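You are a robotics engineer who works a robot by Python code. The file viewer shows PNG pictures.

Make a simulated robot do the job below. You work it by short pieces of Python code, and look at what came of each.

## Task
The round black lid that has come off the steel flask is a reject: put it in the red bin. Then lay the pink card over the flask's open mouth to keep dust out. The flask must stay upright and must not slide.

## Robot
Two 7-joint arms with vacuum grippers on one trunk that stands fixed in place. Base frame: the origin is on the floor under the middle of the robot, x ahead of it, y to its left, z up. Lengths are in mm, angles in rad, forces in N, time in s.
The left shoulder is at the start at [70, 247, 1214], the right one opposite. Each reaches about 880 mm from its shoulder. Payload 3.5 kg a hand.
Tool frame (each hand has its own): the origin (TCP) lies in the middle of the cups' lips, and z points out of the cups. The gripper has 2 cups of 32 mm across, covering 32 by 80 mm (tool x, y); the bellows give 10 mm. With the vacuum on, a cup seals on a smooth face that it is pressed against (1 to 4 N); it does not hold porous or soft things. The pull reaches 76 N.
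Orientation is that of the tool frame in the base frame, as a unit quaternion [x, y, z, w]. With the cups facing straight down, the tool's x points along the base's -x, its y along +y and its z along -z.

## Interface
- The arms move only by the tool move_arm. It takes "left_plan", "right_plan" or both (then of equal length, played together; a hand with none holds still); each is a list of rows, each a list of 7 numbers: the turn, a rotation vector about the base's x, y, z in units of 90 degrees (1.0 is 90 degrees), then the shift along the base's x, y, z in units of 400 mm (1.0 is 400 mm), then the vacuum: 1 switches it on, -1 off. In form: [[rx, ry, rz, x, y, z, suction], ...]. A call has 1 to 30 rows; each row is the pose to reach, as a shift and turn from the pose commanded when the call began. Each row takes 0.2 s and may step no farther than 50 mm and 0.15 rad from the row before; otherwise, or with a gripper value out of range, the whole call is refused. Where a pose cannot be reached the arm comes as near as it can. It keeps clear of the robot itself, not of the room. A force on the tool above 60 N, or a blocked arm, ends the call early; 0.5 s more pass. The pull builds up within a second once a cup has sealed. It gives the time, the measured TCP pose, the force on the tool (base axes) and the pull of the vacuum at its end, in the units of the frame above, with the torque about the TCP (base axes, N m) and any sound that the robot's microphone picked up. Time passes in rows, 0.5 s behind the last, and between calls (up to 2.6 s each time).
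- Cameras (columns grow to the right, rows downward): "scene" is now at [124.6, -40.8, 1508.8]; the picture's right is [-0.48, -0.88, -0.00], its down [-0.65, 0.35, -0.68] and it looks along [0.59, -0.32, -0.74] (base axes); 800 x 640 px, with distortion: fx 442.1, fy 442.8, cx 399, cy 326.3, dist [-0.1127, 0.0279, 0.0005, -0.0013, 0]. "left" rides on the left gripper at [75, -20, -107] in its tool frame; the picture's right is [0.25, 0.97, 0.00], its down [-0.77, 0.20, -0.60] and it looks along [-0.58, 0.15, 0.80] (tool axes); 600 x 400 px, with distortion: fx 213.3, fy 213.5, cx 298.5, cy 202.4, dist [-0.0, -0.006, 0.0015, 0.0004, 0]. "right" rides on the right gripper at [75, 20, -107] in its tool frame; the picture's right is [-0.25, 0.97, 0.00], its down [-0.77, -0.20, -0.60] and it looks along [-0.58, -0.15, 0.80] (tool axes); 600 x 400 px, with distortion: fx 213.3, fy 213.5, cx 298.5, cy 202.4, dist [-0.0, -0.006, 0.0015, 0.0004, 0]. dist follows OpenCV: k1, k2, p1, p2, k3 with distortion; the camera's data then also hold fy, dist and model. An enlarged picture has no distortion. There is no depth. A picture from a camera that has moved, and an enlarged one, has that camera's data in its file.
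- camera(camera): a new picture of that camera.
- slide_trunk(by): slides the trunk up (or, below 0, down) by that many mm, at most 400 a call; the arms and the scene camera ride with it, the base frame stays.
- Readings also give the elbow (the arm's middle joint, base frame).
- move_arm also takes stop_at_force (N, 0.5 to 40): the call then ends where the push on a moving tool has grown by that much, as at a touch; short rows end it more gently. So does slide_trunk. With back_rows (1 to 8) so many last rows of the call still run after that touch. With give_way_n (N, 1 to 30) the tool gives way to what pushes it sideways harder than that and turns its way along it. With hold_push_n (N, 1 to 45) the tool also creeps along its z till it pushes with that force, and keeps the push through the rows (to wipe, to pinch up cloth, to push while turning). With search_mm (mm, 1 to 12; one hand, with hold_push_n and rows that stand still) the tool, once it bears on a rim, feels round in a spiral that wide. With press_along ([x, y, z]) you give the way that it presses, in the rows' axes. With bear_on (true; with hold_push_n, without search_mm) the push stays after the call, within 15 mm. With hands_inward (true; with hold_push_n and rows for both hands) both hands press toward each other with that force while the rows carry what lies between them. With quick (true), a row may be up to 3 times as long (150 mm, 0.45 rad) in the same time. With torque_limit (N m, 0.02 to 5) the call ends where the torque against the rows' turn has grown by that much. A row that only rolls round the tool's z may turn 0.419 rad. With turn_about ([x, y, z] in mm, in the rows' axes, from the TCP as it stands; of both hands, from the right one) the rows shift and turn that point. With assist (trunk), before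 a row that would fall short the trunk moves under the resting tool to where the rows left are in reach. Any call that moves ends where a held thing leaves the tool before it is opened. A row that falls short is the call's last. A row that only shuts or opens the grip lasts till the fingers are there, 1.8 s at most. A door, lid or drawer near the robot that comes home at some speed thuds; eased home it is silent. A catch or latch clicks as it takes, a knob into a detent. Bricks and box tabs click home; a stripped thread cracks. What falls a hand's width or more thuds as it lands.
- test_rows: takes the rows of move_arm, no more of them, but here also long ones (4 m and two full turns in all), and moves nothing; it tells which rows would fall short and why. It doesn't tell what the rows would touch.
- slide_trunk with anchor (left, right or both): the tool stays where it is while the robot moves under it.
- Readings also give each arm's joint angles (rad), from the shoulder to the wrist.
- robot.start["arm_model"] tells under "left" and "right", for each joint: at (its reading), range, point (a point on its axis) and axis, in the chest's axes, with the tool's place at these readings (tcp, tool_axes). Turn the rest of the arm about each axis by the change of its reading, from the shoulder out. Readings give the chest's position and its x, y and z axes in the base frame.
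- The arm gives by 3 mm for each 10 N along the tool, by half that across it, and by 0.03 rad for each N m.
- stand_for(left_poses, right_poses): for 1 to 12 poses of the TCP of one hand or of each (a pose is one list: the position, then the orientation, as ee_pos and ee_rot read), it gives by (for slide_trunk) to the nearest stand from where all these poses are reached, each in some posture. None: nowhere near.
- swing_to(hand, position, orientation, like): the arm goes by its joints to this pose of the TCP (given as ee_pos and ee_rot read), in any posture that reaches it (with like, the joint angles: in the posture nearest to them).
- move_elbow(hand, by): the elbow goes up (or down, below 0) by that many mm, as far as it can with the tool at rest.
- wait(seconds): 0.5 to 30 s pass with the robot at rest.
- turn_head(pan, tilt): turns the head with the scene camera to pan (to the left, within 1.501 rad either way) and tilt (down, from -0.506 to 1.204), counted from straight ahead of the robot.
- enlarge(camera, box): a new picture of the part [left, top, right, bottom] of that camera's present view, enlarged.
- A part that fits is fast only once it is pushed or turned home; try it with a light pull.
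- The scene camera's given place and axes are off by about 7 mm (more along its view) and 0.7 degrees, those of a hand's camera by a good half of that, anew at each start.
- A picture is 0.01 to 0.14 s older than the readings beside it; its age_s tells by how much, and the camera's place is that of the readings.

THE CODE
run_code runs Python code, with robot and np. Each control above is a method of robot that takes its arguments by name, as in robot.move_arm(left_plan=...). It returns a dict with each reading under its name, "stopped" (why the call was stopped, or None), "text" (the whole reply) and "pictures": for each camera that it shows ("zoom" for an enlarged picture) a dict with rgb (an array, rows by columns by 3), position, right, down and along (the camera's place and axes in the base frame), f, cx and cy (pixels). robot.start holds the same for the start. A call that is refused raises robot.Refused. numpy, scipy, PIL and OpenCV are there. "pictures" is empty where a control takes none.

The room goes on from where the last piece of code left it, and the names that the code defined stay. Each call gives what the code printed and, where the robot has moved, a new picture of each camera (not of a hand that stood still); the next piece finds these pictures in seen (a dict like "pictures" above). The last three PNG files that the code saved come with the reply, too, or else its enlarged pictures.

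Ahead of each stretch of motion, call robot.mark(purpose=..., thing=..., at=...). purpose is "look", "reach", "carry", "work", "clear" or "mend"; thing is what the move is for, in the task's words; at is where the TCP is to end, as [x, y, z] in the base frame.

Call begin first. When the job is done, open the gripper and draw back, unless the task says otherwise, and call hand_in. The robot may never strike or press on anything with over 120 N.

Request:
begin()

```text
The code runs in /workdir/runs/start0.
clock: 0.0
left_ee_pos: [459.3, -17.7, 1267.2]
left_ee_rot: [-0.001, 1.0, 0.0, 0.0]
left_wrist_force: [-0.2, 0.0, -0.3]
left_wrist_torque: [0.0, 0.03, -0.02]
left_pull: 0.0
left_joint angles: [2.735, -0.087, 0.874, 1.536, 0.73, -1.183, 0.159]
left_elbow: [229.0, 191.6, 1531.2]
right_ee_pos: [397.9, -444.9, 1325.8]
right_ee_rot: [0.0, 1.0, 0.0, -0.001]
right_wrist_force: [-0.3, 0.6, 0.3]
right_wrist_torque: [0.01, 0.01, 0.01]
right_pull: 0.0
right_joint angles: [2.96, -0.08, -0.848, 1.726, -0.723, -1.285, -0.131]
right_elbow: [154.3, -243.4, 1562.3]
trunk travel left (down, up): [-710.0, 130.0]
chest position: [0.5, -0.3, 1214.3]
chest axes: [[1.0, -0.0002, -0.0001], [0.0002, 1.0, 0.0001], [0.0001, -0.0001, 1.0]]
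head pan, tilt: [-0.499, 0.829]
at 0 s; pictures: scene, right, left
```

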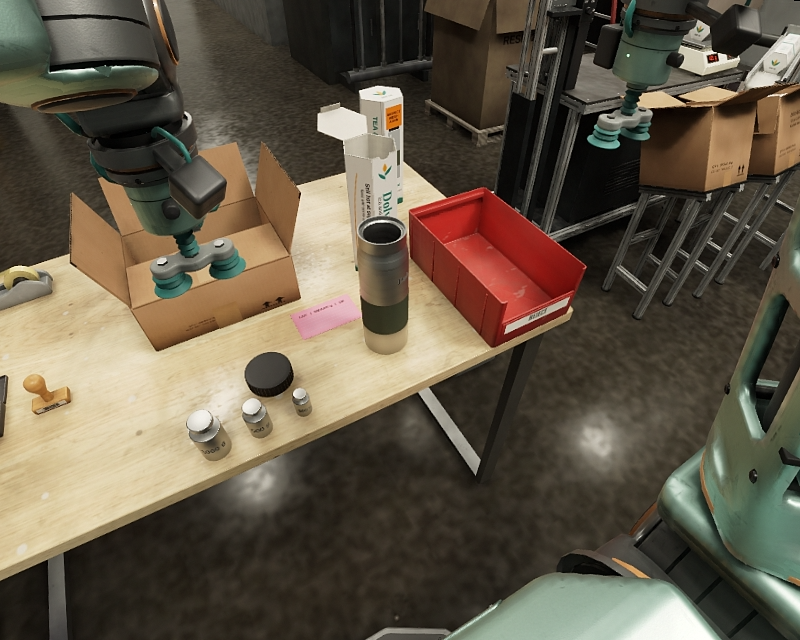

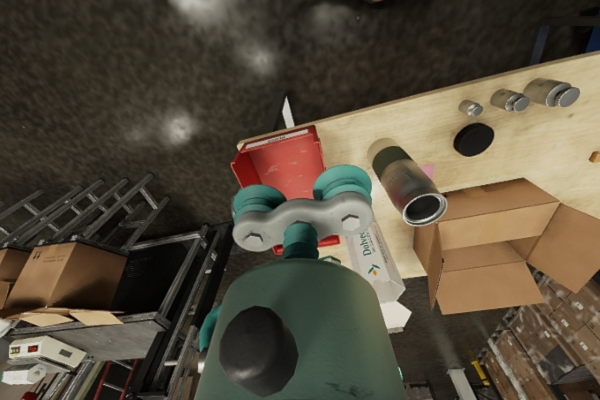

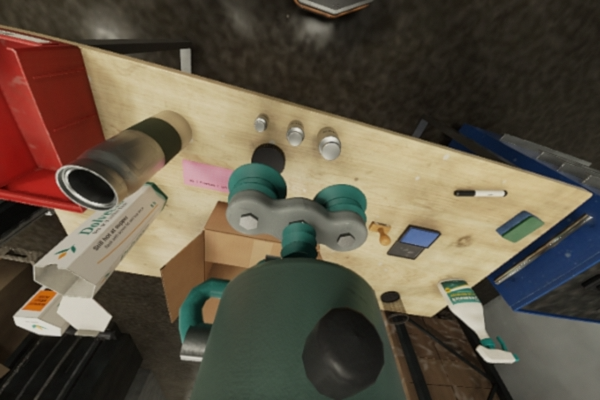

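```python
s=robot.start
print(s.keys())
for k,p in s['pictures'].items():
    print(k,{a:(b if a!='rgb' else b.shape) for a,b in p.items()})
print(s['arm_model'])
z1=robot.enlarge(camera='scene',box=[220,270,380,430])
z2=robot.enlarge(camera='scene',box=[310,195,470,365])
z3=robot.enlarge(camera='scene',box=[390,170,600,370])
print({a:(b if a!='rgb' else b.shape) for a,b in z1['pictures']['zoom'].items()})
```

```text
dict_keys(['stopped', 'text', 'clock', 'left_ee_pos', 'left_ee_rot', 'left_wrist_force', 'left_wrist_torque', 'left_pull', 'left_joint angles', 'left_elbow', 'right_ee_pos', 'right_ee_rot', 'right_wrist_force', 'right_wrist_torque', 'right_pull', 'right_joint angles', 'right_elbow', 'trunk travel left (down, up)', 'chest position', 'chest axes', 'head pan, tilt', 'pictures', 'arm_model'])
scene {'position': array([ 124.6,  -40.8, 1508.8]), 'right': array([-4.790e-01, -8.778e-01, -1.000e-04]), 'down': array([-0.647 ,  0.3531, -0.6758]), 'along': array([ 0.5933, -0.3237, -0.7371]), 'f': 442.1, 'cx': 399.0, 'cy': 326.3, 'fy': 442.8, 'dist': array([-0.1127,  0.0279,  0.0005, -0.0013,  0.    ]), 'model': 'radial', 'age_s': 0.044, 'rgb': (640, 800, 3)}
right {'position': array([ 321.9, -424.7, 1431.7]), 'right': array([ 2.541e-01,  9.672e-01, -5.000e-04]), 'down': array([ 0.7706, -0.2021,  0.6045]), 'along': array([ 0.5846, -0.1539, -0.7966]), 'f': 213.3, 'cx': 298.5, 'cy': 202.4, 'fy': 213.5, 'dist': array([-0.    , -0.006 ,  0.0015,  0.0004,  0.    ]), 'model': 'radial', 'age_s': 0.026, 'rgb': (400, 600, 3)}
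left {'position': array([ 383.2,  -37. , 1375.8]), 'right': array([-0.2516,  0.9678,  0.    ]), 'down': array([0.7706, 0.2003, 0.605 ]), 'along': array([ 0.5855,  0.1523, -0.7962]), 'f': 213.3, 'cx': 298.5, 'cy': 202.4, 'fy': 213.5, 'dist': array([-0.    , -0.006 ,  0.0015,  0.0004,  0.    ]), 'model': 'radial', 'age_s': 0.035, 'rgb': (400, 600, 3)}
{'left': {'at': [2.73528, -0.08709, 0.87476, 1.53537, 0.7292, -1.18281, 0.15882], 'range': [[-1.15192, 2.96706], [-0.40143, 2.56563], [-2.56563, 2.56563], [0.03491, 2.51327], [-1.46608, 1.46608], [-2.00713, 2.00713], [-3.00197, 3.00197]], 'point': [[69.9, 174.4, 0.1], [69.9, 246.9, 0.0], [112.1, 237.6, 98.1], [228.0, 192.1, 317.2], [387.1, -6.2, 273.8], [458.1, -17.6, 244.4], [458.1, -17.6, 189.4]], 'axis': [[0.0, -1.0, 0.0001], [-0.9186, 0.0001, 0.3951], [-0.3936, 0.0868, -0.9152], [0.727, 0.6387, -0.2521], [0.3735, -0.0597, 0.9257], [-0.1583, -0.9874, 0.0001], [-0.0001, 0.0002, 1.0]], 'slides': [False, False, False, False, False, False, False], 'tcp': [458.2, -17.6, 54.4], 'tool_axes': [[-1.0, 0.0002, -0.0001], [0.0002, 1.0, -0.0002], [0.0001, -0.0002, -1.0]]}, 'right': {'at': [2.96008, -0.07941, -0.84788, 1.72561, -0.72326, -1.28456, -0.1316], 'range': [[-1.15192, 2.96706], [-0.40143, 2.56563], [-2.56563, 2.56563], [0.03491, 2.51327], [-1.46608, 1.46608], [-2.00713, 2.00713], [-3.00197, 3.00197]], 'point': [[69.9, -174.0, 0.1], [69.9, -246.5, 0.1], [89.1, -238.0, 105.2], [154.7, -241.4, 348.5], [323.6, -434.8, 324.2], [397.5, -444.6, 302.3], [397.5, -444.6, 247.3]], 'axis': [[0.0, -1.0, 0.0001], [0.9836, 0.0, -0.1805], [0.1799, 0.0795, 0.9805], [0.7281, 0.6594, -0.1871], [-0.2797, 0.0367, -0.9594], [-0.1316, -0.9913, 0.0005], [0.0002, -0.0005, -1.0]], 'slides': [False, False, False, False, False, False, False], 'tcp': [397.5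, -444.7, 112.3], 'tool_axes': [[-1.0, 0.0005, -0.0002], [0.0005, 1.0, -0.0005], [0.0002, -0.0005, -1.0]]}}
{'position': array([ 124.6,  -40.8, 1508.8]), 'right': array([-4.790e-01, -8.778e-01, -1.000e-04]), 'down': array([-0.647 ,  0.3531, -0.6758]), 'along': array([ 0.5933, -0.3237, -0.7371]), 'f': 1732.8, 'cx': 795.9, 'cy': 224.8, 'age_s': 0.044, 'rgb': (640, 800, 3)}
at 0 s; pictures: 002_zoom.png, 003_zoom.png, 004_zoom.png
```

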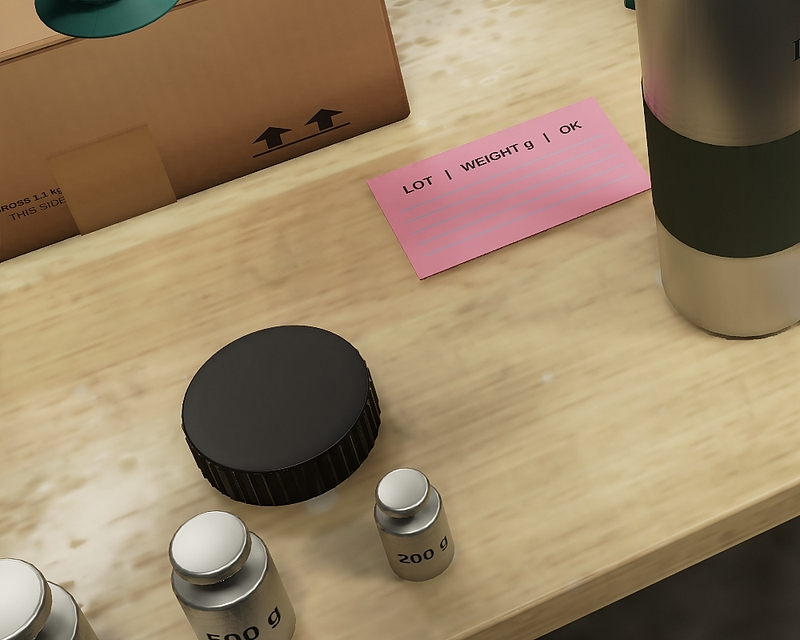

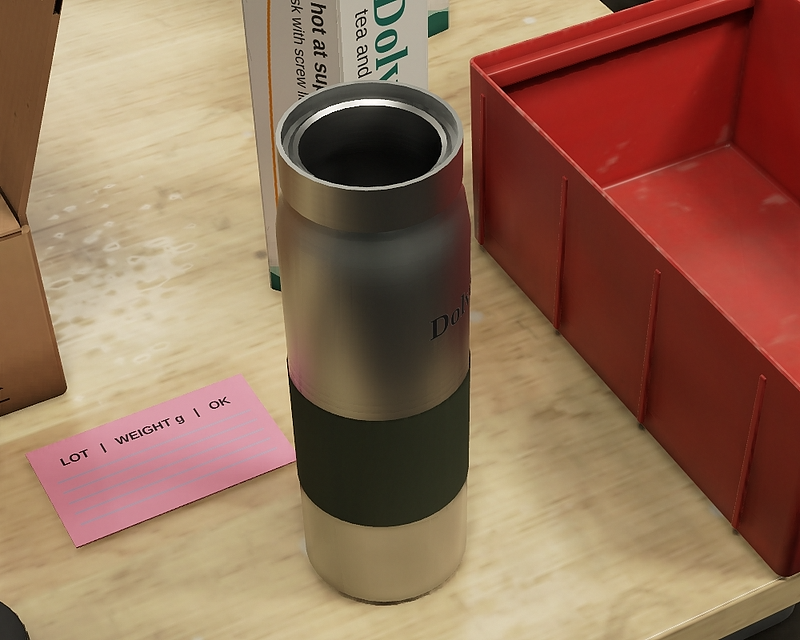

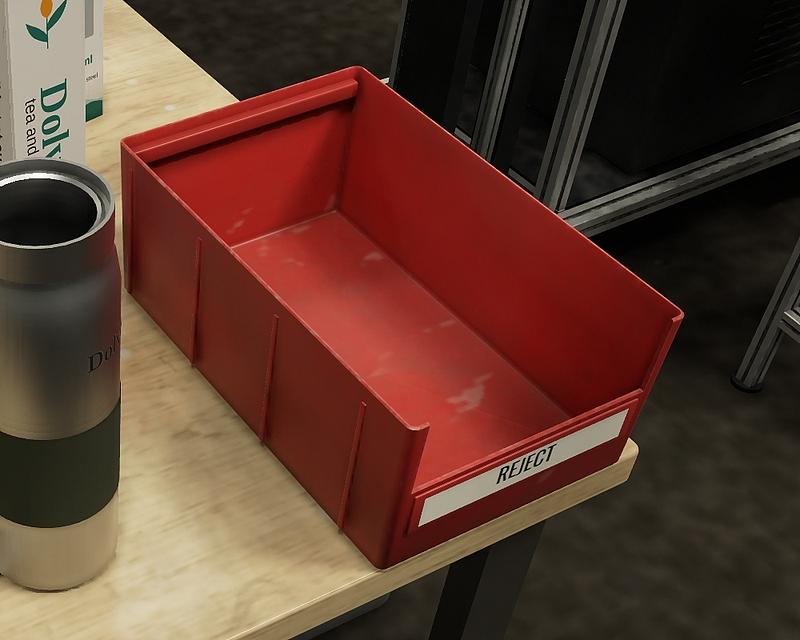

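```python
import cv2
from PIL import Image
from scipy.spatial.transform import Rotation as R
from scipy.optimize import least_squares
def ray(p,uv):
    u,v=uv
    fy=p.get('fy',p['f'])
    if p.get('dist') is not None:
        K=np.array([[p['f'],0,p['cx']],[0,fy,p['cy']],[0,0,1]])
        x,y=cv2.undistortPointsIter(np.array([[[u,v]]],float),K,np.array(p['dist']),None,None,(3,50,1e-9))[0,0]
    else:
        x,y=(u-p['cx'])/p['f'],(v-p['cy'])/fy
    d=x*p['right']+y*p['down']+p['along']
    return np.array(p['position'],float),d/np.linalg.norm(d)
def proj(p,X):
    d=np.atleast_2d(X)-p['position']
    c=np.stack([d@p['right'],d@p['down'],d@p['along']],1)
    fy=p.get('fy',p['f'])
    K=np.array([[p['f'],0,p['cx']],[0,fy,p['cy']],[0,0,1]])
    D=np.array(p['dist']) if p.get('dist') is not None else np.zeros(5)
    return cv2.projectPoints(c.astype(float),np.zeros(3),np.zeros(3),K,D)[0][:,0]
def onz(p,uv,z):
    o,d=ray(p,uv); return o+d*(z-o[2])/d[2]
def tri(obs):
    A=np.zeros((3,3));b=np.zeros(3)
    for p,uv in obs:
        o,d=ray(p,uv);M=np.eye(3)-np.outer(d,d);A+=M;b+=M@o
    X=np.linalg.solve(A,b)
    return X.round(1),[round(float(np.linalg.norm(np.cross(X-ray(p,uv)[0],ray(p,uv)[1]))),1) for p,uv in obs]
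Z1,Z2,Z3=[z['pictures']['zoom'] for z in (z1,z2,z3)]
S0,L0,R0=[s['pictures'][k] for k in('scene','left','right')]
ZL1=robot.enlarge(camera='left',box=[170,100,350,220])['pictures']['zoom']
ZL2=robot.enlarge(camera='left',box=[30,90,240,230])['pictures']['zoom']
ZR1=robot.enlarge(camera='right',box=[350,70,590,230])['pictures']['zoom']
```

```text
at 0 s; pictures: 005_zoom.png, 006_zoom.png, 007_zoom.png
```

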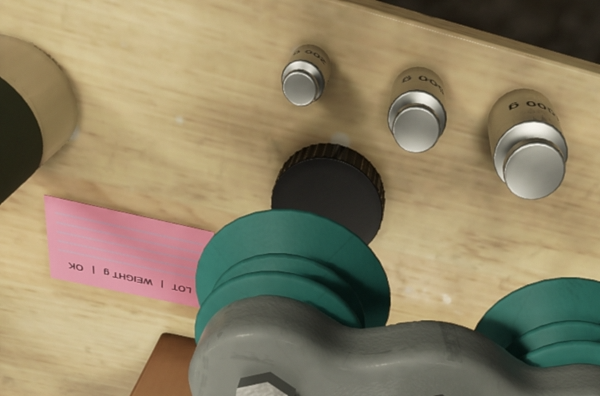

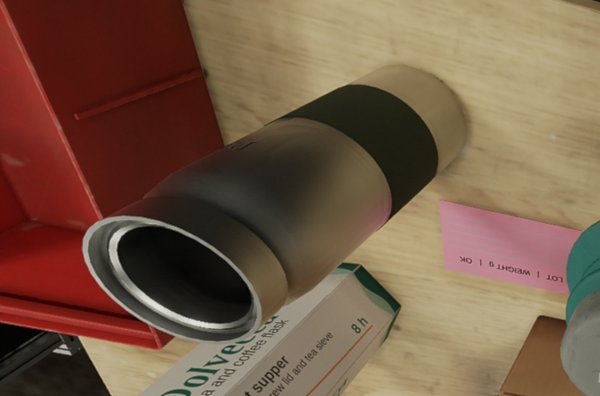

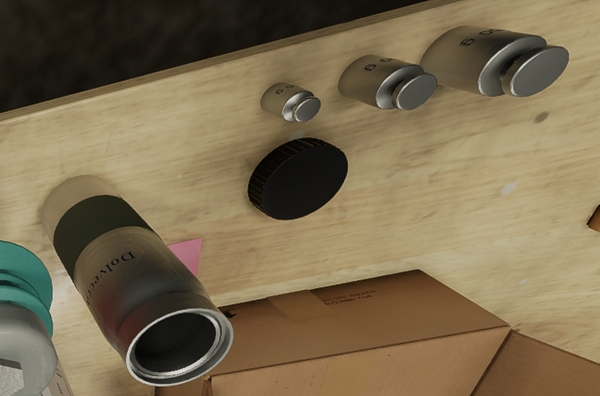

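```python
print('w200',tri([(Z1,(403,489)),(ZL1,(301,88)),(ZR1,(308,109))]))
print('w500',tri([(Z1,(209,543)),(ZL1,(415,129)),(ZR1,(417,91))]))
print('card far right',tri([(Z1,(594,97)),(ZL1,(52,277))]))
print('card near left',tri([(Z1,(420,279)),(ZR1,(202,239))]))
print('spot',tri([(Z1,(547,378)),(ZL1,(180,119))]))
print('mouth',tri([(Z2,(369,135)),(ZL2,(174,278)),(ZR1,(179,346))]))
print('lid',tri([(Z1,(277,397)),(ZR1,(305,184))]))
print('box corner',tri([(Z1,(409,116)),(ZL1,(162,334))]))
ZR2=robot.enlarge(camera='right',box=[210,110,420,270])['pictures']['zoom']
ZL3=robot.enlarge(camera='left',box=[0,20,300,350])['pictures']['zoom']
Z4=robot.enlarge(camera='scene',box=[220,70,450,330])['pictures']['zoom']
```

```text
w200 (array([533.4, -82. , 945.1]), [7.2, 5.3, 2.6])
w500 (array([532.5, -10.2, 964.5]), [7.6, 5.4, 2.6])
card far right (array([ 784.2, -273.7,  856.5]), [2.0, 2.0])
card near left (array([ 670.7, -137.5,  904.7]), [5.2, 5.2])
spot (array([ 605. , -169.3,  874.1]), [4.0, 4.0])
mouth (array([ 603.8, -271.4, 1138.5]), [3.7, 0.6, 3.3])
lid (array([614.9, -58.2, 930.1]), [5.0, 5.0])
box corner (array([ 840.4, -184. ,  836.6]), [1.8, 1.8])
at 0 s; pictures: 008_zoom.png, 009_zoom.png, 010_zoom.png
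```

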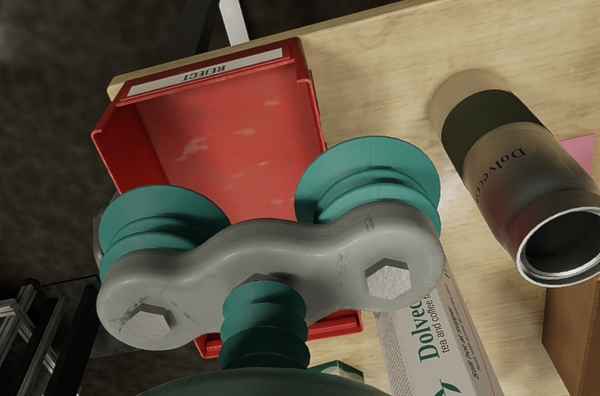

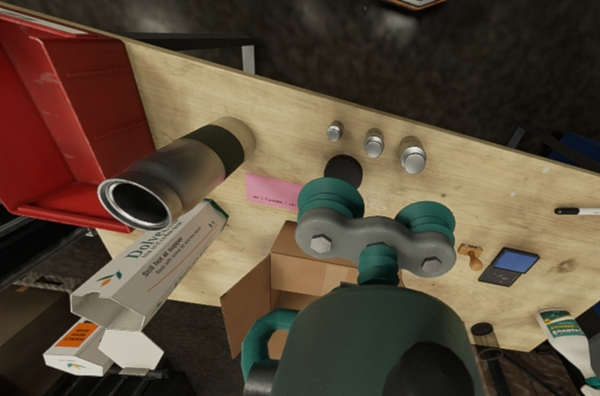

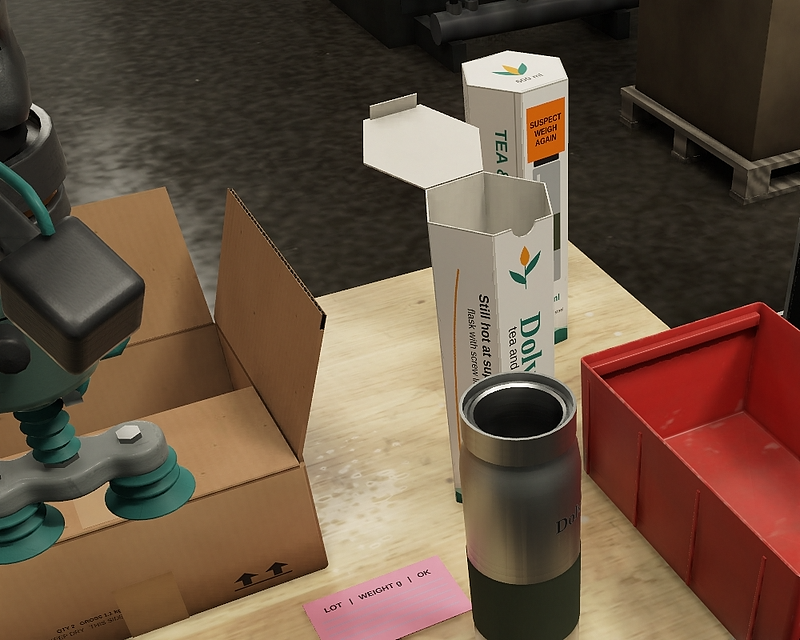

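```python
Z5=robot.enlarge(camera='scene',box=[135,210,265,314])['pictures']['zoom']
Z6=robot.enlarge(camera='scene',box=[560,70,690,174])['pictures']['zoom']
Z7=robot.enlarge(camera='scene',box=[170,340,330,468])['pictures']['zoom']
for nm,Z,h in (('Z5',Z5,'left'),('Z6',Z6,'right')):
    P=np.array(s[h+'_ee_pos']);Rm=R.from_quat(s[h+'_ee_rot']).as_matrix()
    im=Z['rgb'].copy()
    for y in(-24,24):
        a=np.linspace(0,2*np.pi,60)
        pts=P+np.stack([16*np.cos(a),y+16*np.sin(a),0*a],1)@Rm.T
        for u in proj(Z,pts): cv2.circle(im,(int(round(u[0])),int(round(u[1]))),1,(255,255,0),-1)
    Image.fromarray(im).save(nm+'.png')
Image.fromarray(Z7['rgb']).save('Z7.png')
```

```text
at 0 s; pictures: Z5.png, Z6.png, Z7.png
```

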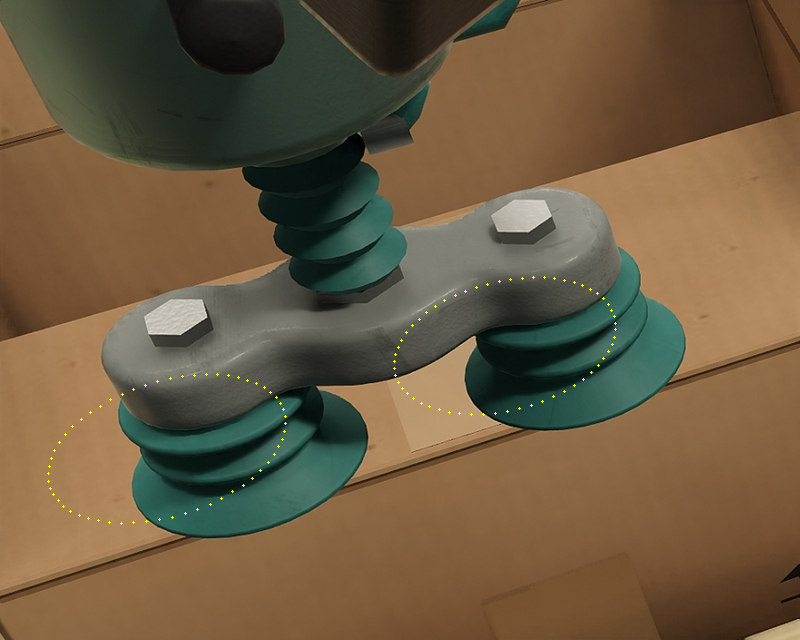

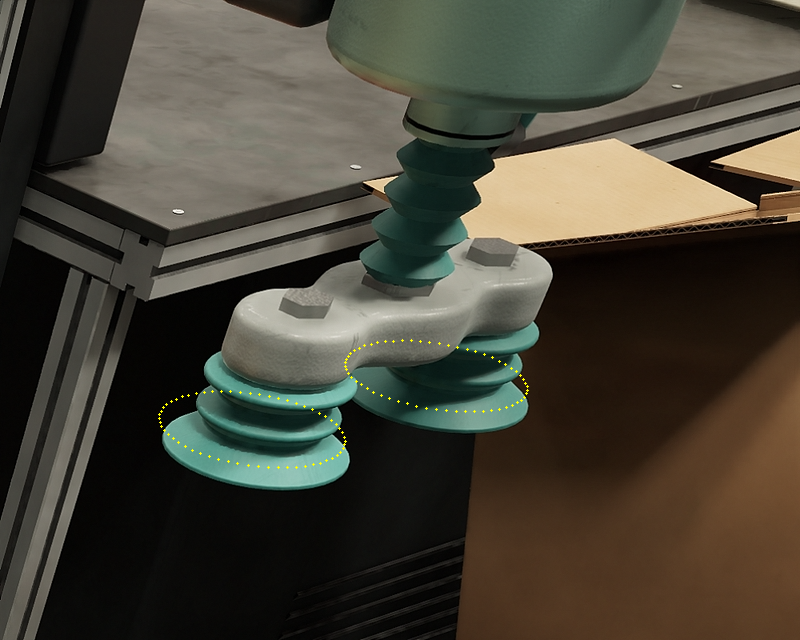

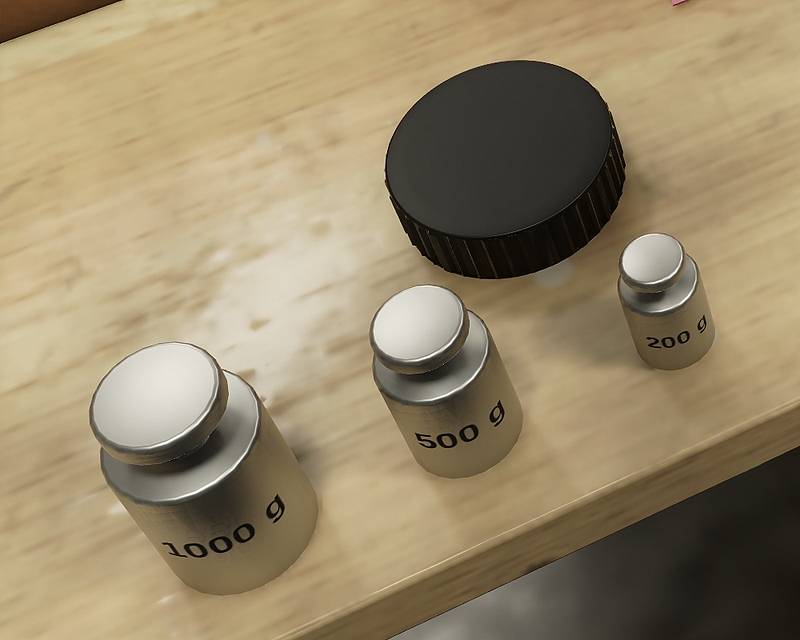

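```python
ZL4=robot.enlarge(camera='left',box=[215,150,385,263])['pictures']['zoom']
ZR4=robot.enlarge(camera='right',box=[215,150,385,263])['pictures']['zoom']
for nm,Z,h in (('ZL4',ZL4,'left'),('ZR4',ZR4,'right')):
    P=np.array(s[h+'_ee_pos']);Rm=R.from_quat(s[h+'_ee_rot']).as_matrix()
    im=Z['rgb'].copy()
    for y in(-24,24):
        a=np.linspace(0,2*np.pi,60)
        pts=P+np.stack([16*np.cos(a),y+16*np.sin(a),0*a],1)@Rm.T
        for u in proj(Z,pts): cv2.circle(im,(int(round(u[0])),int(round(u[1]))),1,(255,255,0),-1)
    Image.fromarray(im).resize((1200,792),Image.LANCZOS).save(nm+'.png')
    print(Z['rgb'].shape,Z['f'],Z['cx'],Z['cy'], (Z['position']-P)@Rm)
```

```text
(396, 600, 3) 747.1 294.8 183.9 [  76.13844776  -19.14776155 -108.6       ]
(396, 600, 3) 747.1 294.8 183.9 [  76.21164779   20.2        -105.74778835]
at 0 s; pictures: ZL4.png, ZR4.png
```

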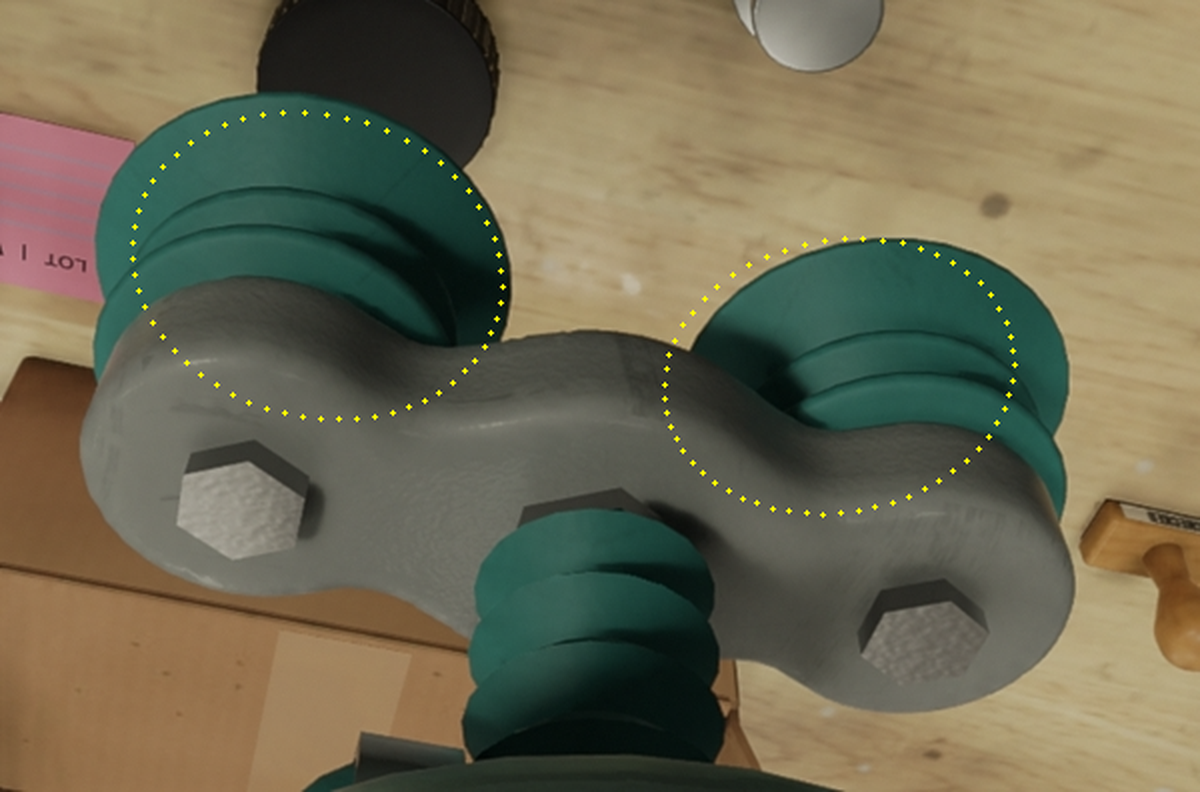

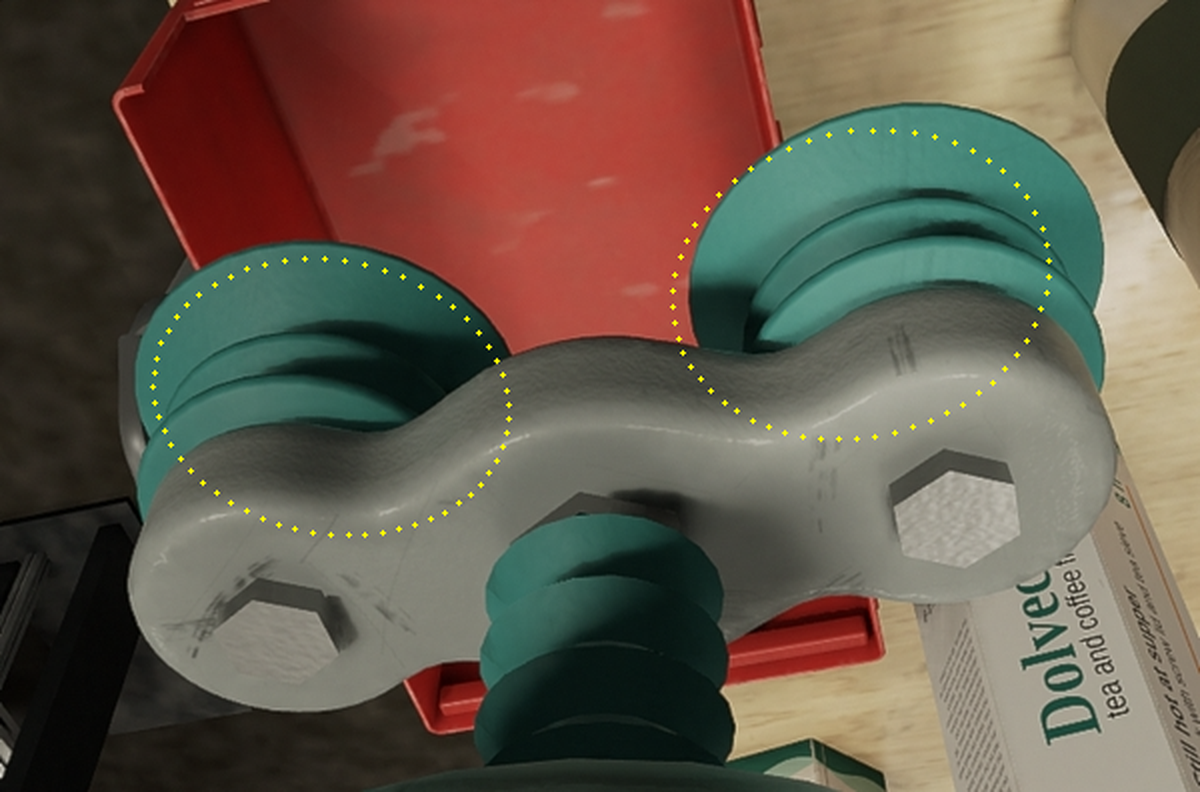

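```python
from scipy.ndimage import map_coordinates, gaussian_filter
def refine(Z,pts,c,w=4):
    im=gaussian_filter(Z['rgb'].astype(float),(0.8,0.8,0))
    out=[]
    for p in np.array(pts,float):
        n=p-np.array(c);n/=np.linalg.norm(n)
        t=np.arange(-w,w+.01,.25)
        xy=p+t[:,None]*n
        v=np.stack([map_coordinates(im[...,k],[xy[:,1],xy[:,0]],order=1) for k in range(3)],1)
        g=np.linalg.norm(np.gradient(v,axis=0),axis=1)
        g=gaussian_filter(g,2)
        out.append(xy[g.argmax()])
    return np.array(out)
h2=lambda a:(np.array(a,float)+.5)/2-.5
cups=[]
cups.append(('S',Z5,'left',24,refine(Z5,[(132,485),(140,510),(170,531),(215,538),(270,528),(320,502),(355,468),(368,435),(355,405),(335,392)],(250,462))))
cups.append(('S',Z5,'left',-24,refine(Z5,[(465,380),(475,405),(505,424),(545,430),(600,420),(650,394),(680,360),(686,335),(672,308),(655,298)],(575,361))))
cups.append(('S',Z6,'right',24,refine(Z6,[(163,437),(175,460),(210,478),(250,488),(290,490),(330,483),(350,461),(175,418)],(256,450))))
cups.append(('S',Z6,'right',-24,refine(Z6,[(365,408),(400,423),(440,431),(475,432),(510,426),(528,408),(520,391)],(437,395))))
cups.append(('L',ZL4,'left',-24,refine(ZL4,h2([(96,240),(105,190),(135,143),(200,104),(280,92),(360,104),(430,137),(480,187),(505,240),(511,290),(504,330)]),h2((303,262)),3)))
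cups.append(('L',ZL4,'left',24,refine(ZL4,h2([(698,340),(730,297),(800,255),(885,238),(970,250),(1030,290),(1062,340),(1069,385),(1062,422)]),h2((875,390)),3)))
cups.append(('R',ZR4,'right',24,refine(ZR4,h2([(694,330),(691,280),(710,220),(760,160),(830,119),(915,102),(1000,116),(1060,152),(1095,205),(1104,250),(1099,290)]),h2((897,272)),3)))
cups.append(('R',ZR4,'right',-24,refine(ZR4,h2([(140,415),(136,370),(153,315),(200,268),(260,244),(320,240),(400,259),(460,298),(500,343)]),h2((330,392)),3)))
for c in cups: print(c[0],c[2],c[3],c[4].round(1).tolist())
ZR5=robot.enlarge(camera='right',box=[375,170,475,237])['pictures']['zoom']
ZL5=robot.enlarge(camera='left',box=[40,150,140,217])['pictures']['zoom']
ZR6=robot.enlarge(camera='right',box=[420,90,530,170])['pictures']['zoom']
for nm,Z in(('ZR5',ZR5),('ZL5',ZL5),('ZR6',ZR6)):
    Image.fromarray(Z['rgb']).resize((1200,792),Image.LANCZOS).save(nm+'.png')
```

```text
S left 24 [[131.5, 485.1], [139.1, 510.4], [169.2, 531.7], [215.1, 537.8], [270.1, 528.2], [322.0, 503.1], [357.5, 468.1], [367.5, 435.1], [353.0, 406.1], [333.1, 393.6]]
S left -24 [[464.3, 380.1], [474.8, 405.1], [505.0, 424.0], [544.8, 430.5], [600.7, 421.6], [653.7, 395.6], [682.2, 360.0], [684.5, 335.3], [668.5, 309.9], [653.2, 299.4]]
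S right 24 [[162.0, 436.9], [175.0, 460.0], [210.6, 477.6], [250.6, 484.0], [289.5, 489.4], [328.9, 482.5], [349.3, 460.9], [175.7, 418.3]]
S right -24 [[363.8, 408.2], [403.2, 420.6], [439.7, 427.0], [472.1, 429.2], [506.3, 424.4], [527.5, 407.9], [520.7, 391.0]]
L left -24 [[47.0, 119.7], [53.0, 95.0], [68.5, 72.1], [100.2, 52.4], [139.9, 46.7], [179.0, 53.9], [212.6, 70.4], [238.4, 93.8], [251.8, 119.8], [255.2, 144.8], [251.8, 164.8]]
L left 24 [[347.3, 169.3], [364.8, 148.2], [399.5, 126.8], [442.3, 118.5], [484.5, 125.2], [515.6, 144.2], [531.2, 169.6], [534.0, 192.3], [530.0, 210.6]]
R right 24 [[346.0, 165.0], [344.0, 139.8], [353.8, 109.5], [380.1, 80.1], [414.5, 58.8], [457.2, 50.8], [499.6, 58.0], [529.1, 76.2], [546.8, 102.4], [551.5, 124.8], [549.5, 144.8]]
R right -24 [[69.8, 207.2], [67.3, 184.7], [76.0, 157.2], [99.4, 133.4], [130.0, 122.2], [159.9, 121.7], [200.2, 128.4], [232.2, 147.0], [252.6, 170.4]]
at 0 s; pictures: ZR5.png, ZL5.png, ZR6.png
```

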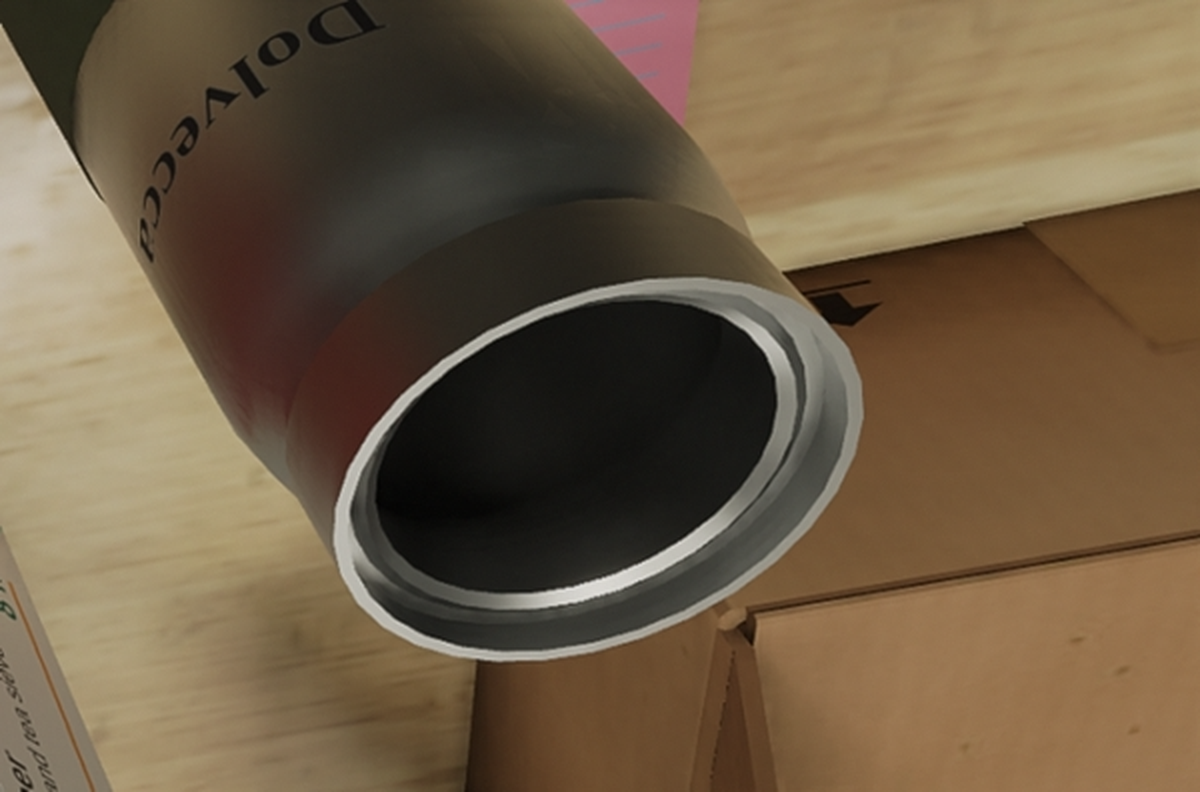

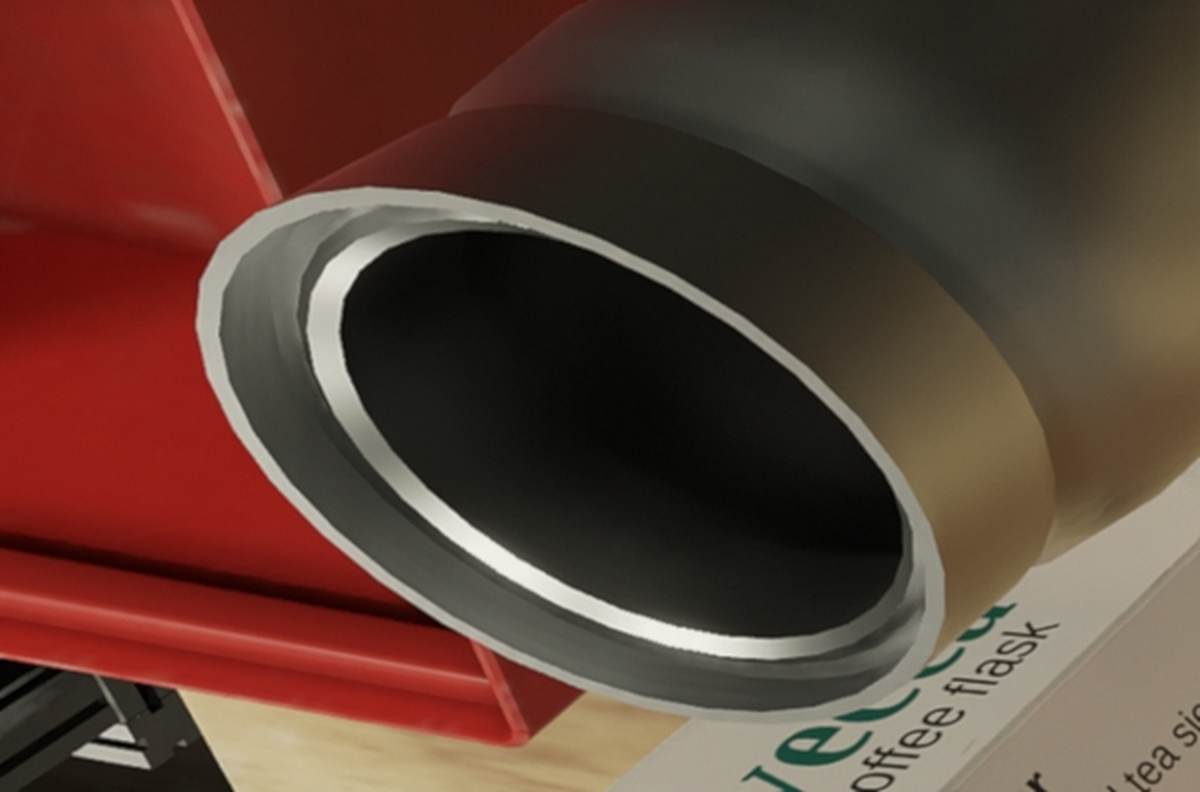

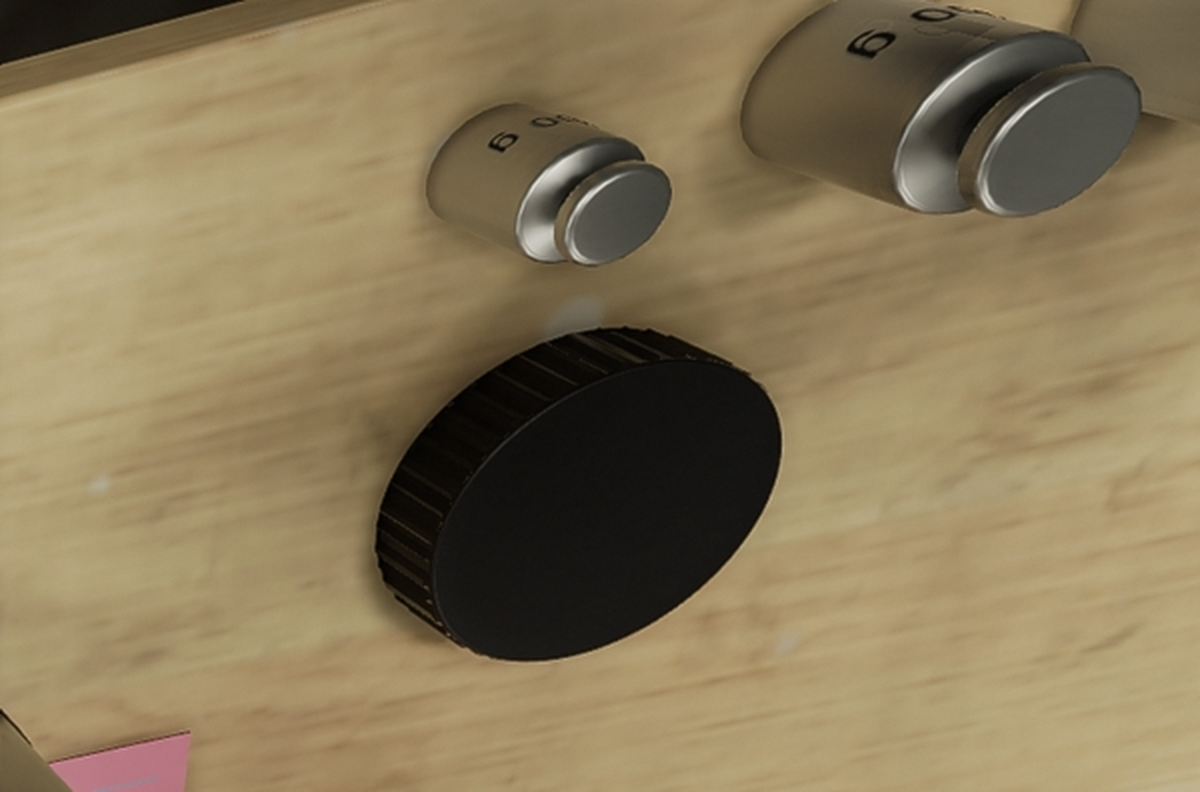

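```python
cups[2]=('S',Z6,'right',24,np.array([(163,437),(175,460),(210,478),(250,488),(290,490),(330,483),(350,461),(175,418)],float))
cups[3]=('S',Z6,'right',-24,np.array([(365,408),(400,423),(440,431),(475,432),(510,426),(528,408),(520,391)],float))
rim=[('R',ZR5,h2([(333,535),(345,470),(385,410),(470,342),(570,295),(680,277),(770,290),(835,335),(863,400),(845,475),(790,550),(700,613),(590,653),(500,661),(410,643),(350,595)])),
('L',ZL5,h2([(196,320),(215,248),(280,203),(370,186),(490,200),(620,247),(760,330),(870,440),(930,530),(945,600),(925,662),(860,708),(760,722),(640,710),(520,665),(400,595),(290,500),(220,400)])),
('S',Z2,np.array([(275,135),(290,106),(325,87),(368,81),(415,89),(450,109),(464,138),(450,168),(415,186),(370,192),(320,183),(287,163)],float))]
lid=[('R',ZR6,h2([(432,580),(445,515),(490,452),(560,398),(630,368),(700,360),(760,385),(782,445),(765,510),(715,575),(640,632),(530,661),(460,640)])),
('S',Z7,np.array([(386,175),(397,128),(440,84),(490,64),(530,60),(580,76),(608,110),(611,145),(590,190),(540,226),(480,238),(425,227),(395,203)],float))]
feats={
'spot':(True,[('R',ZR6,h2((99,485))),('S',Z1,(547,378)),('L',ZL1,(180,119))]),
'cardNL':(True,[('R',ZR6,h2((190,732))),('S',Z1,(420,279))]),
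'cardFR':(True,[('L',ZL1,(52,277)),('S',Z1,(594,97))]),
'knot':(True,[('L',ZL4,h2((994,205))),('R',ZR1,(541,117)),('S',S0,(139,432.5))]),
'w200':(False,[('R',ZR6,h2((620,213))),('S',Z7,(652,260)),('L',ZL1,(301,88))]),
'w500':(False,[('R',ZR6,h2((1058,141))),('S',Z7,(417,323)),('L',ZL1,(415,129))]),
'w1000':(False,[('R',ZR1,(540,71)),('S',Z7,(155,394)),('L',ZL1,(534,170))]),
'binFR':(False,[('S',Z3,(682,315)),('R',ZR4,h2((117,97)))]),
'binBL':(False,[('S',Z3,(123,142)),('R',ZR4,h2((884,657))),('L',ZL5,h2((522,744)))]),
'binBR':(False,[('S',Z3,(358,67)),('R',ZR4,h2((432,733)))]),
}
def corr(p,c):
    # c: shift (mm) and turn (rad) in the camera's own axes
    M=np.stack([p['right'],p['down'],p['along']],1)
    M2=M@R.from_rotvec(c[3:6]).as_matrix()
    q=dict(p);q['position']=p['position']+M@c[:3];q['right'],q['down'],q['along']=M2.T
    return q
names=list(feats)
def circ_res(p,pts,C,Rm,r):
    out=[]
    for uv in pts:
        o,d=ray(p,uv);n=Rm[:,2];t=((C-o)@n)/(d@n);X=o+t*d
        v=X-C;Y=C+v/np.linalg.norm(v)*r
        # signed distance across the ray
        tang=np.cross(n,v);m=np.cross(tang,d);m/=np.linalg.norm(m)
        if m@v<0:m=-m
        out.append((X-Y)@m/t)
    return np.array(out)
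def unpack(x):
    C={'S':x[0:6],'L':x[6:12],'R':x[12:18]}
    return C,x[18],x[19:23],x[23:27],{'left':x[27:30],'right':x[30:33]},x[33:36],x[36:].reshape(-1,3)
def res(x,usehand=True,cupfree=0.01):
    C,zt,fl,ld,dh,cg,X=unpack(x);r=[]
    for k,sp,sa in(('S',7,.012),('L',4,.007),('R',4,.007)):
        r+=list(C[k][:3]/np.array([sp,sp,sp*1.7]))+list(C[k][3:]/sa)
    for h in dh:r+=list(dh[h]/1.)
    r+=list(cg/cupfree)
    for k,Z,h,y,pts in cups:
        if k!='S' and not usehand: continue
        P=np.array(s[h+'_ee_pos'])+dh[h];Rm=R.from_quat(s[h+'_ee_rot']).as_matrix()
        r+=list(circ_res(corr(Z,C[k]),pts,P+Rm@[0,y+np.sign(y)*cg[1],cg[2]],Rm,16+cg[0])/(.001 if k=='S' else .003))
    for obs,c in((rim,fl),(lid,ld)):
        for k,Z,pts in obs: r+=list(circ_res(corr(Z,C[k]),pts,c[:3],np.eye(3),c[3])/.0012)
    for n,Xi in zip(names,X):
        t,obs=feats[n]
        if t:r.append((Xi[2]-zt)/.5)
        for k,Z,uv in obs:
            r+=list((proj(corr(Z,C[k]),Xi)[0]-uv)/Z['f']/(.003 if n.startswith('bin') else .0013))
    return np.array(r)
x0=np.r_[np.zeros(18),890,604,-271,1138,33,615,-58,920,36,np.zeros(9),np.concatenate([tri([(Z,uv) for k,Z,uv in feats[n][1]])[0] for n in names])]
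np.set_printoptions(suppress=True,precision=3,linewidth=160)
sols=[]
for uh,cf in((True,.01),(False,.01),(True,2.)):
    so=least_squares(res,x0,args=(uh,cf),x_scale='jac',loss='soft_l1',f_scale=2)
    C,zt,fl,ld,dh,cg,X=unpack(so.x);sols.append(so.x)
    print('---',uh,cf,'cost',so.cost,len(so.fun));print(C);print('zt',zt,'flask',fl,'lid',ld,dh,cg)
    for n,Xi in zip(names,X):print(n,Xi.round(1))
```

```text
--- True 0.01 cost 33.357239981552176 230
{'S': array([-5.502, -2.66 , -9.249, -0.004, -0.002,  0.002]), 'L': array([-1.614, -1.243, 11.432,  0.002, -0.002, -0.007]), 'R': array([ 0.833,  1.026,  9.688,  0.003, -0.008, -0.003])}
zt 879.2720769635306 flask [ 616.48  -273.178 1129.139   37.326] lid [633.247 -50.874 905.088  40.212] {'left': array([-0.724, -1.038,  0.301]), 'right': array([ 0.402,  1.008, -0.084])} [ 0.006 -0.002 -0.   ]
spot [ 604.6 -164.1  879.2]
cardNL [ 688.6 -133.   879.4]
cardFR [ 765.8 -259.3  879.3]
knot [632.3 181.8 879.2]
w200 [543.5 -79.9 928.2]
w500 [543.5  -6.3 946.6]
w1000 [543.3  68.4 964.6]
binFR [ 494.9 -624.8 1005.5]
binBL [ 810.1 -431.3 1002.8]
binBR [ 813.7 -629.2  999.5]
--- False 0.01 cost 24.4504259608517 190
{'S': array([-5.755, -3.471, -9.312, -0.006, -0.001,  0.003]), 'L': array([-0.328, -2.078,  9.659,  0.002, -0.004, -0.005]), 'R': array([ 2.983, -1.249,  7.601,  0.003, -0.008, -0.002])}
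zt 883.5724494278167 flask [ 612.497 -271.585 1131.589   37.088] lid [629.352 -50.808 909.152  39.924] {'left': array([-0.6  , -1.199,  0.433]), 'right': array([ 0.449,  0.866, -0.142])} [ 0.003 -0.    -0.   ]
spot [ 600.7 -163.2  883.5]
cardNL [ 684.3 -132.4  883.7]
cardFR [ 760.4 -258.   883.6]
knot [628.7 180.2 883.6]
w200 [540.2 -79.5 932. ]
w500 [540.3  -6.4 950.4]
w1000 [540.2  67.7 968.3]
binFR [ 491.2 -620.5 1008.9]
binBL [ 804.2 -428.8 1006.5]
binBR [ 809.1 -625.9 1001.8]
--- True 2.0 cost 15.988733383311608 230
{'S': array([ -4.958,  -2.   , -11.927,  -0.004,  -0.003,   0.002]), 'L': array([-0.569, -0.964, 10.194,  0.001, -0.002, -0.007]), 'R': array([-0.324,  1.088,  7.393,  0.002, -0.008, -0.003])}
zt 878.2892065324107 flask [ 617.002 -273.24  1129.397   37.529] lid [633.988 -49.9   904.266  40.428] {'left': array([-0.292, -0.004, -0.04 ]), 'right': array([ 0.067, -0.016,  0.206])} [ 0.561  0.058 -0.67 ]
spot [ 605.2 -163.7  878.2]
cardNL [ 689.8 -132.4  878.4]
cardFR [ 767.3 -259.3  878.3]
knot [633.  183.9 878.3]
w200 [543.7 -79.1 927.5]
w500 [543.6  -5.2 946.1]
w1000 [543.4  69.8 964.2]
binFR [ 495.1 -627.3 1004.4]
binBL [ 812.2 -432.5 1002.3]
binBR [ 817.1 -632.2  998. ]
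at 0 s; pictures: none, as the robot has not moved
```

```python
C,zt,fl,ld,dh,cg,X=unpack(sols[2])
cS=lambda p:corr(p,C['S']);cL=lambda p:corr(p,C['L']);cR=lambda p:corr(p,C['R'])
cc=np.array([onz(cS(Z1),(367,181),zt),onz(cS(Z1),(594,97),zt),onz(cL(ZL1),(44,195),zt),onz(cS(Z1),(420,279),zt)])
print('card',cc.round(1),cc.mean(0),[np.linalg.norm(cc[i]-cc[i-1]).round(1) for i in range(4)])
for i in range(4):
    d=cc[i]-cc[i-1];print(np.degrees(np.arctan2(d[1],d[0])))
print('bin FL top',onz(cS(Z3),(418,429),1003),'bin FL bottom',onz(cS(Z3),(382,569),zt),'bin floor BR',onz(cS(Z3),(337,210),zt+3))
print('box bottom corners',onz(cS(Z1),(409,116),zt),onz(cS(S0),(157,350),zt))
print('box top front right',tri([(cS(Z4),(301,463)),(cR(ZR5),h2((735,617)))]))
print('box flap right front',tri([(cS(Z4),(325,315)),(cR(R0),(433,308))]),tri([(cS(Z4),(325,315)),(cL(L0),(161,268))]))
print('hex box base',onz(cS(Z2),(276,290),zt),onz(cL(ZL2),(402,310),zt),onz(cL(ZL2),(361,264),zt))
print('hex box top',tri([(cS(Z4),(494,236)),(cL(ZL3),(71,294))]))
print('flask base',onz(cS(Z2),(385,604),zt))
print('table corner',onz(cS(Z3),(637,447),zt),onz(cS(S0),(0,571),zt))
q=[0,1,0,0]
for P in ([633,-50,905],[725,-196,879],[617,-273,1130],[620,-530,915],[600,-530,1080]):
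    print(P,robot.stand_for(left_poses=[P+q])['text'],'|',robot.stand_for(right_poses=[P+q])['text'])
```

```text
card [[ 766.8 -132.7  878.3]
 [ 767.8 -260.2  878.3]
 [ 691.5 -260.6  878.3]
 [ 691.1 -133.3  878.3]] [ 729.303 -196.695  878.289] [np.float64(75.7), np.float64(127.6), np.float64(76.3), np.float64(127.3)]
0.5009420494873551
-89.53998865276704
-179.69459621492823
90.2054526512798
bin FL top [ 496.178 -435.778 1003.   ] bin FL bottom [ 500.802 -439.169  878.289] bin floor BR [ 810.02  -626.275  881.289]
box bottom corners [ 801.795 -168.109  878.289] [805.251 128.322 878.289]
box top front right (array([ 803. , -166.8,  992.8]), [1.1, 1.1])
box flap right front (array([ 885.7, -234.8, 1122.3]), [49.5, 49.5]) (array([ 804.1, -208.9, 1112.9]), [1.4, 1.4])
hex box base [ 824.102 -307.63   878.289] [ 832.12  -305.832  878.289] [ 783.326 -339.037  878.289]
hex box top (array([ 672. , -287.7, 1214.8]), [0.5, 0.5])
flask base [ 581.952 -254.621  878.289]
table corner [ 504.135 -648.503  878.289] [497.219 399.371 878.289]
[633, -50, 905] by: -100.0 | by: -100.0
[725, -196, 879] by: None | by: -100.0
[617, -273, 1130] by: None | by: 0.0
[620, -530, 915] by: None | by: -100.0
[600, -530, 1080] by: None | by: 0.0
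at 0 s; pictures: scene
```

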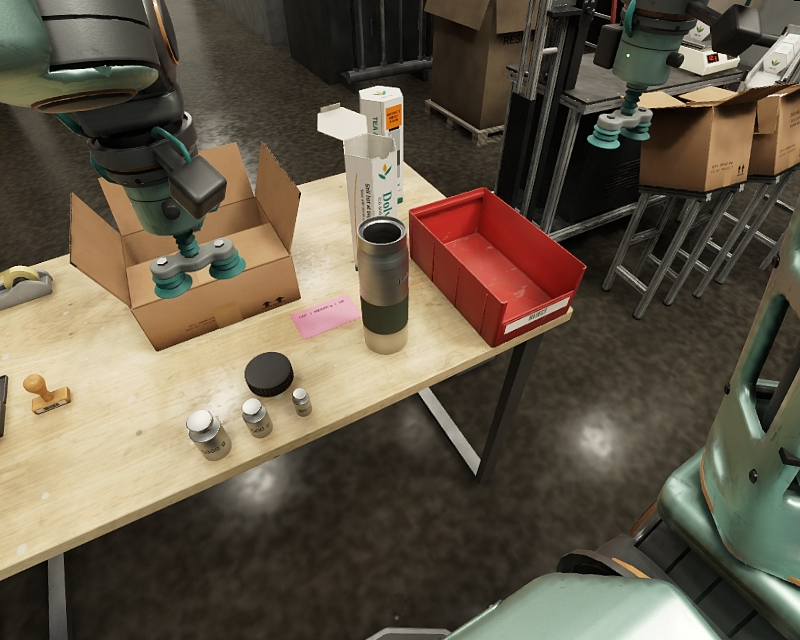

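```python
AM=s['arm_model']
def fk(h,q,chest=(0.5,-0.3,1214.3),full=False):
    m=AM[h];P=np.array(m['point'],float);A=np.array(m['axis'],float);A/=np.linalg.norm(A,axis=1)[:,None]
    Rm=np.eye(3);t=np.zeros(3);pts=[];axs=[];Ts=[]
    for i in range(7):
        pts.append(Rm@P[i]+t);axs.append(Rm@A[i])
        Ri=R.from_rotvec(A[i]*(q[i]-m['at'][i])).as_matrix()
        t=t+Rm@(P[i]-Ri@P[i]);Rm=Rm@Ri;Ts.append((Rm.copy(),t+np.array(chest)))
    pts.append(Rm@np.array(m['tcp'])+t)
    out=(np.array(pts)+np.array(chest),Rm@np.array(m['tool_axes']).T)
    return out+(np.array(axs),Ts) if full else out
def draw_arm(im,cam,h,q,chest,radii=(40,)):
    pts,Rt,axs,_=fk(h,q,chest,True)
    for i in range(3,7):
        seg=np.linspace(pts[i],pts[i+1],20)
        ok=((seg-cam['position'])@cam['along'])>60
        for X in seg[ok]:
            u=proj(cam,X)[0]
            if abs(u).max()<3000: cv2.circle(im,(int(u[0]),int(u[1])),2,(255,0,0),-1)
            n=np.cross(pts[i+1]-pts[i],X-cam['position']);n/=np.linalg.norm(n)
            for r,col in zip(radii,((255,255,0),(0,255,255),(255,0,255))):
                for sg in(-1,1):
                    u=proj(cam,X+sg*r*n)[0]
                    if abs(u).max()<3000: cv2.circle(im,(int(u[0]),int(u[1])),1,col,-1)
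    return im
Z8=robot.enlarge(camera='scene',box=[0,0,320,310])['pictures']['zoom']
Z9=robot.enlarge(camera='scene',box=[540,0,800,200])['pictures']['zoom']
Image.fromarray(draw_arm(Z8['rgb'].copy(),cS(Z8),'left',s['left_joint angles'],s['chest position'],(30,50))).save('a.png')
Image.fromarray(draw_arm(Z9['rgb'].copy(),cS(Z9),'right',s['right_joint angles'],s['chest position'],(30,50))).save('b.png')
def rows_to(P0,pts,vac=-1,rots=None):
    return [[*(np.zeros(3) if rots is None else np.array(rots[i])/(np.pi/2)),*((np.array(p)-P0)/400),vac] for i,p in enumerate(pts)]
P0=np.array(s['right_ee_pos'])
for pts in ([(600,-200,1220),(633,-50,1100),(633,-50,905)],[(520,-200,1150),(633,-50,1000),(633,-50,905)]):
    r=robot.test_rows(right_plan=rows_to(P0,pts));print(r)
```

```text
{'stopped': None, 'text': 'every row is in reach', 'every row is in reach': '', 'pictures': {}}
{'stopped': None, 'text': 'every row is in reach', 'every row is in reach': '', 'pictures': {}}
at 0 s; pictures: scene, a.png, b.png
```

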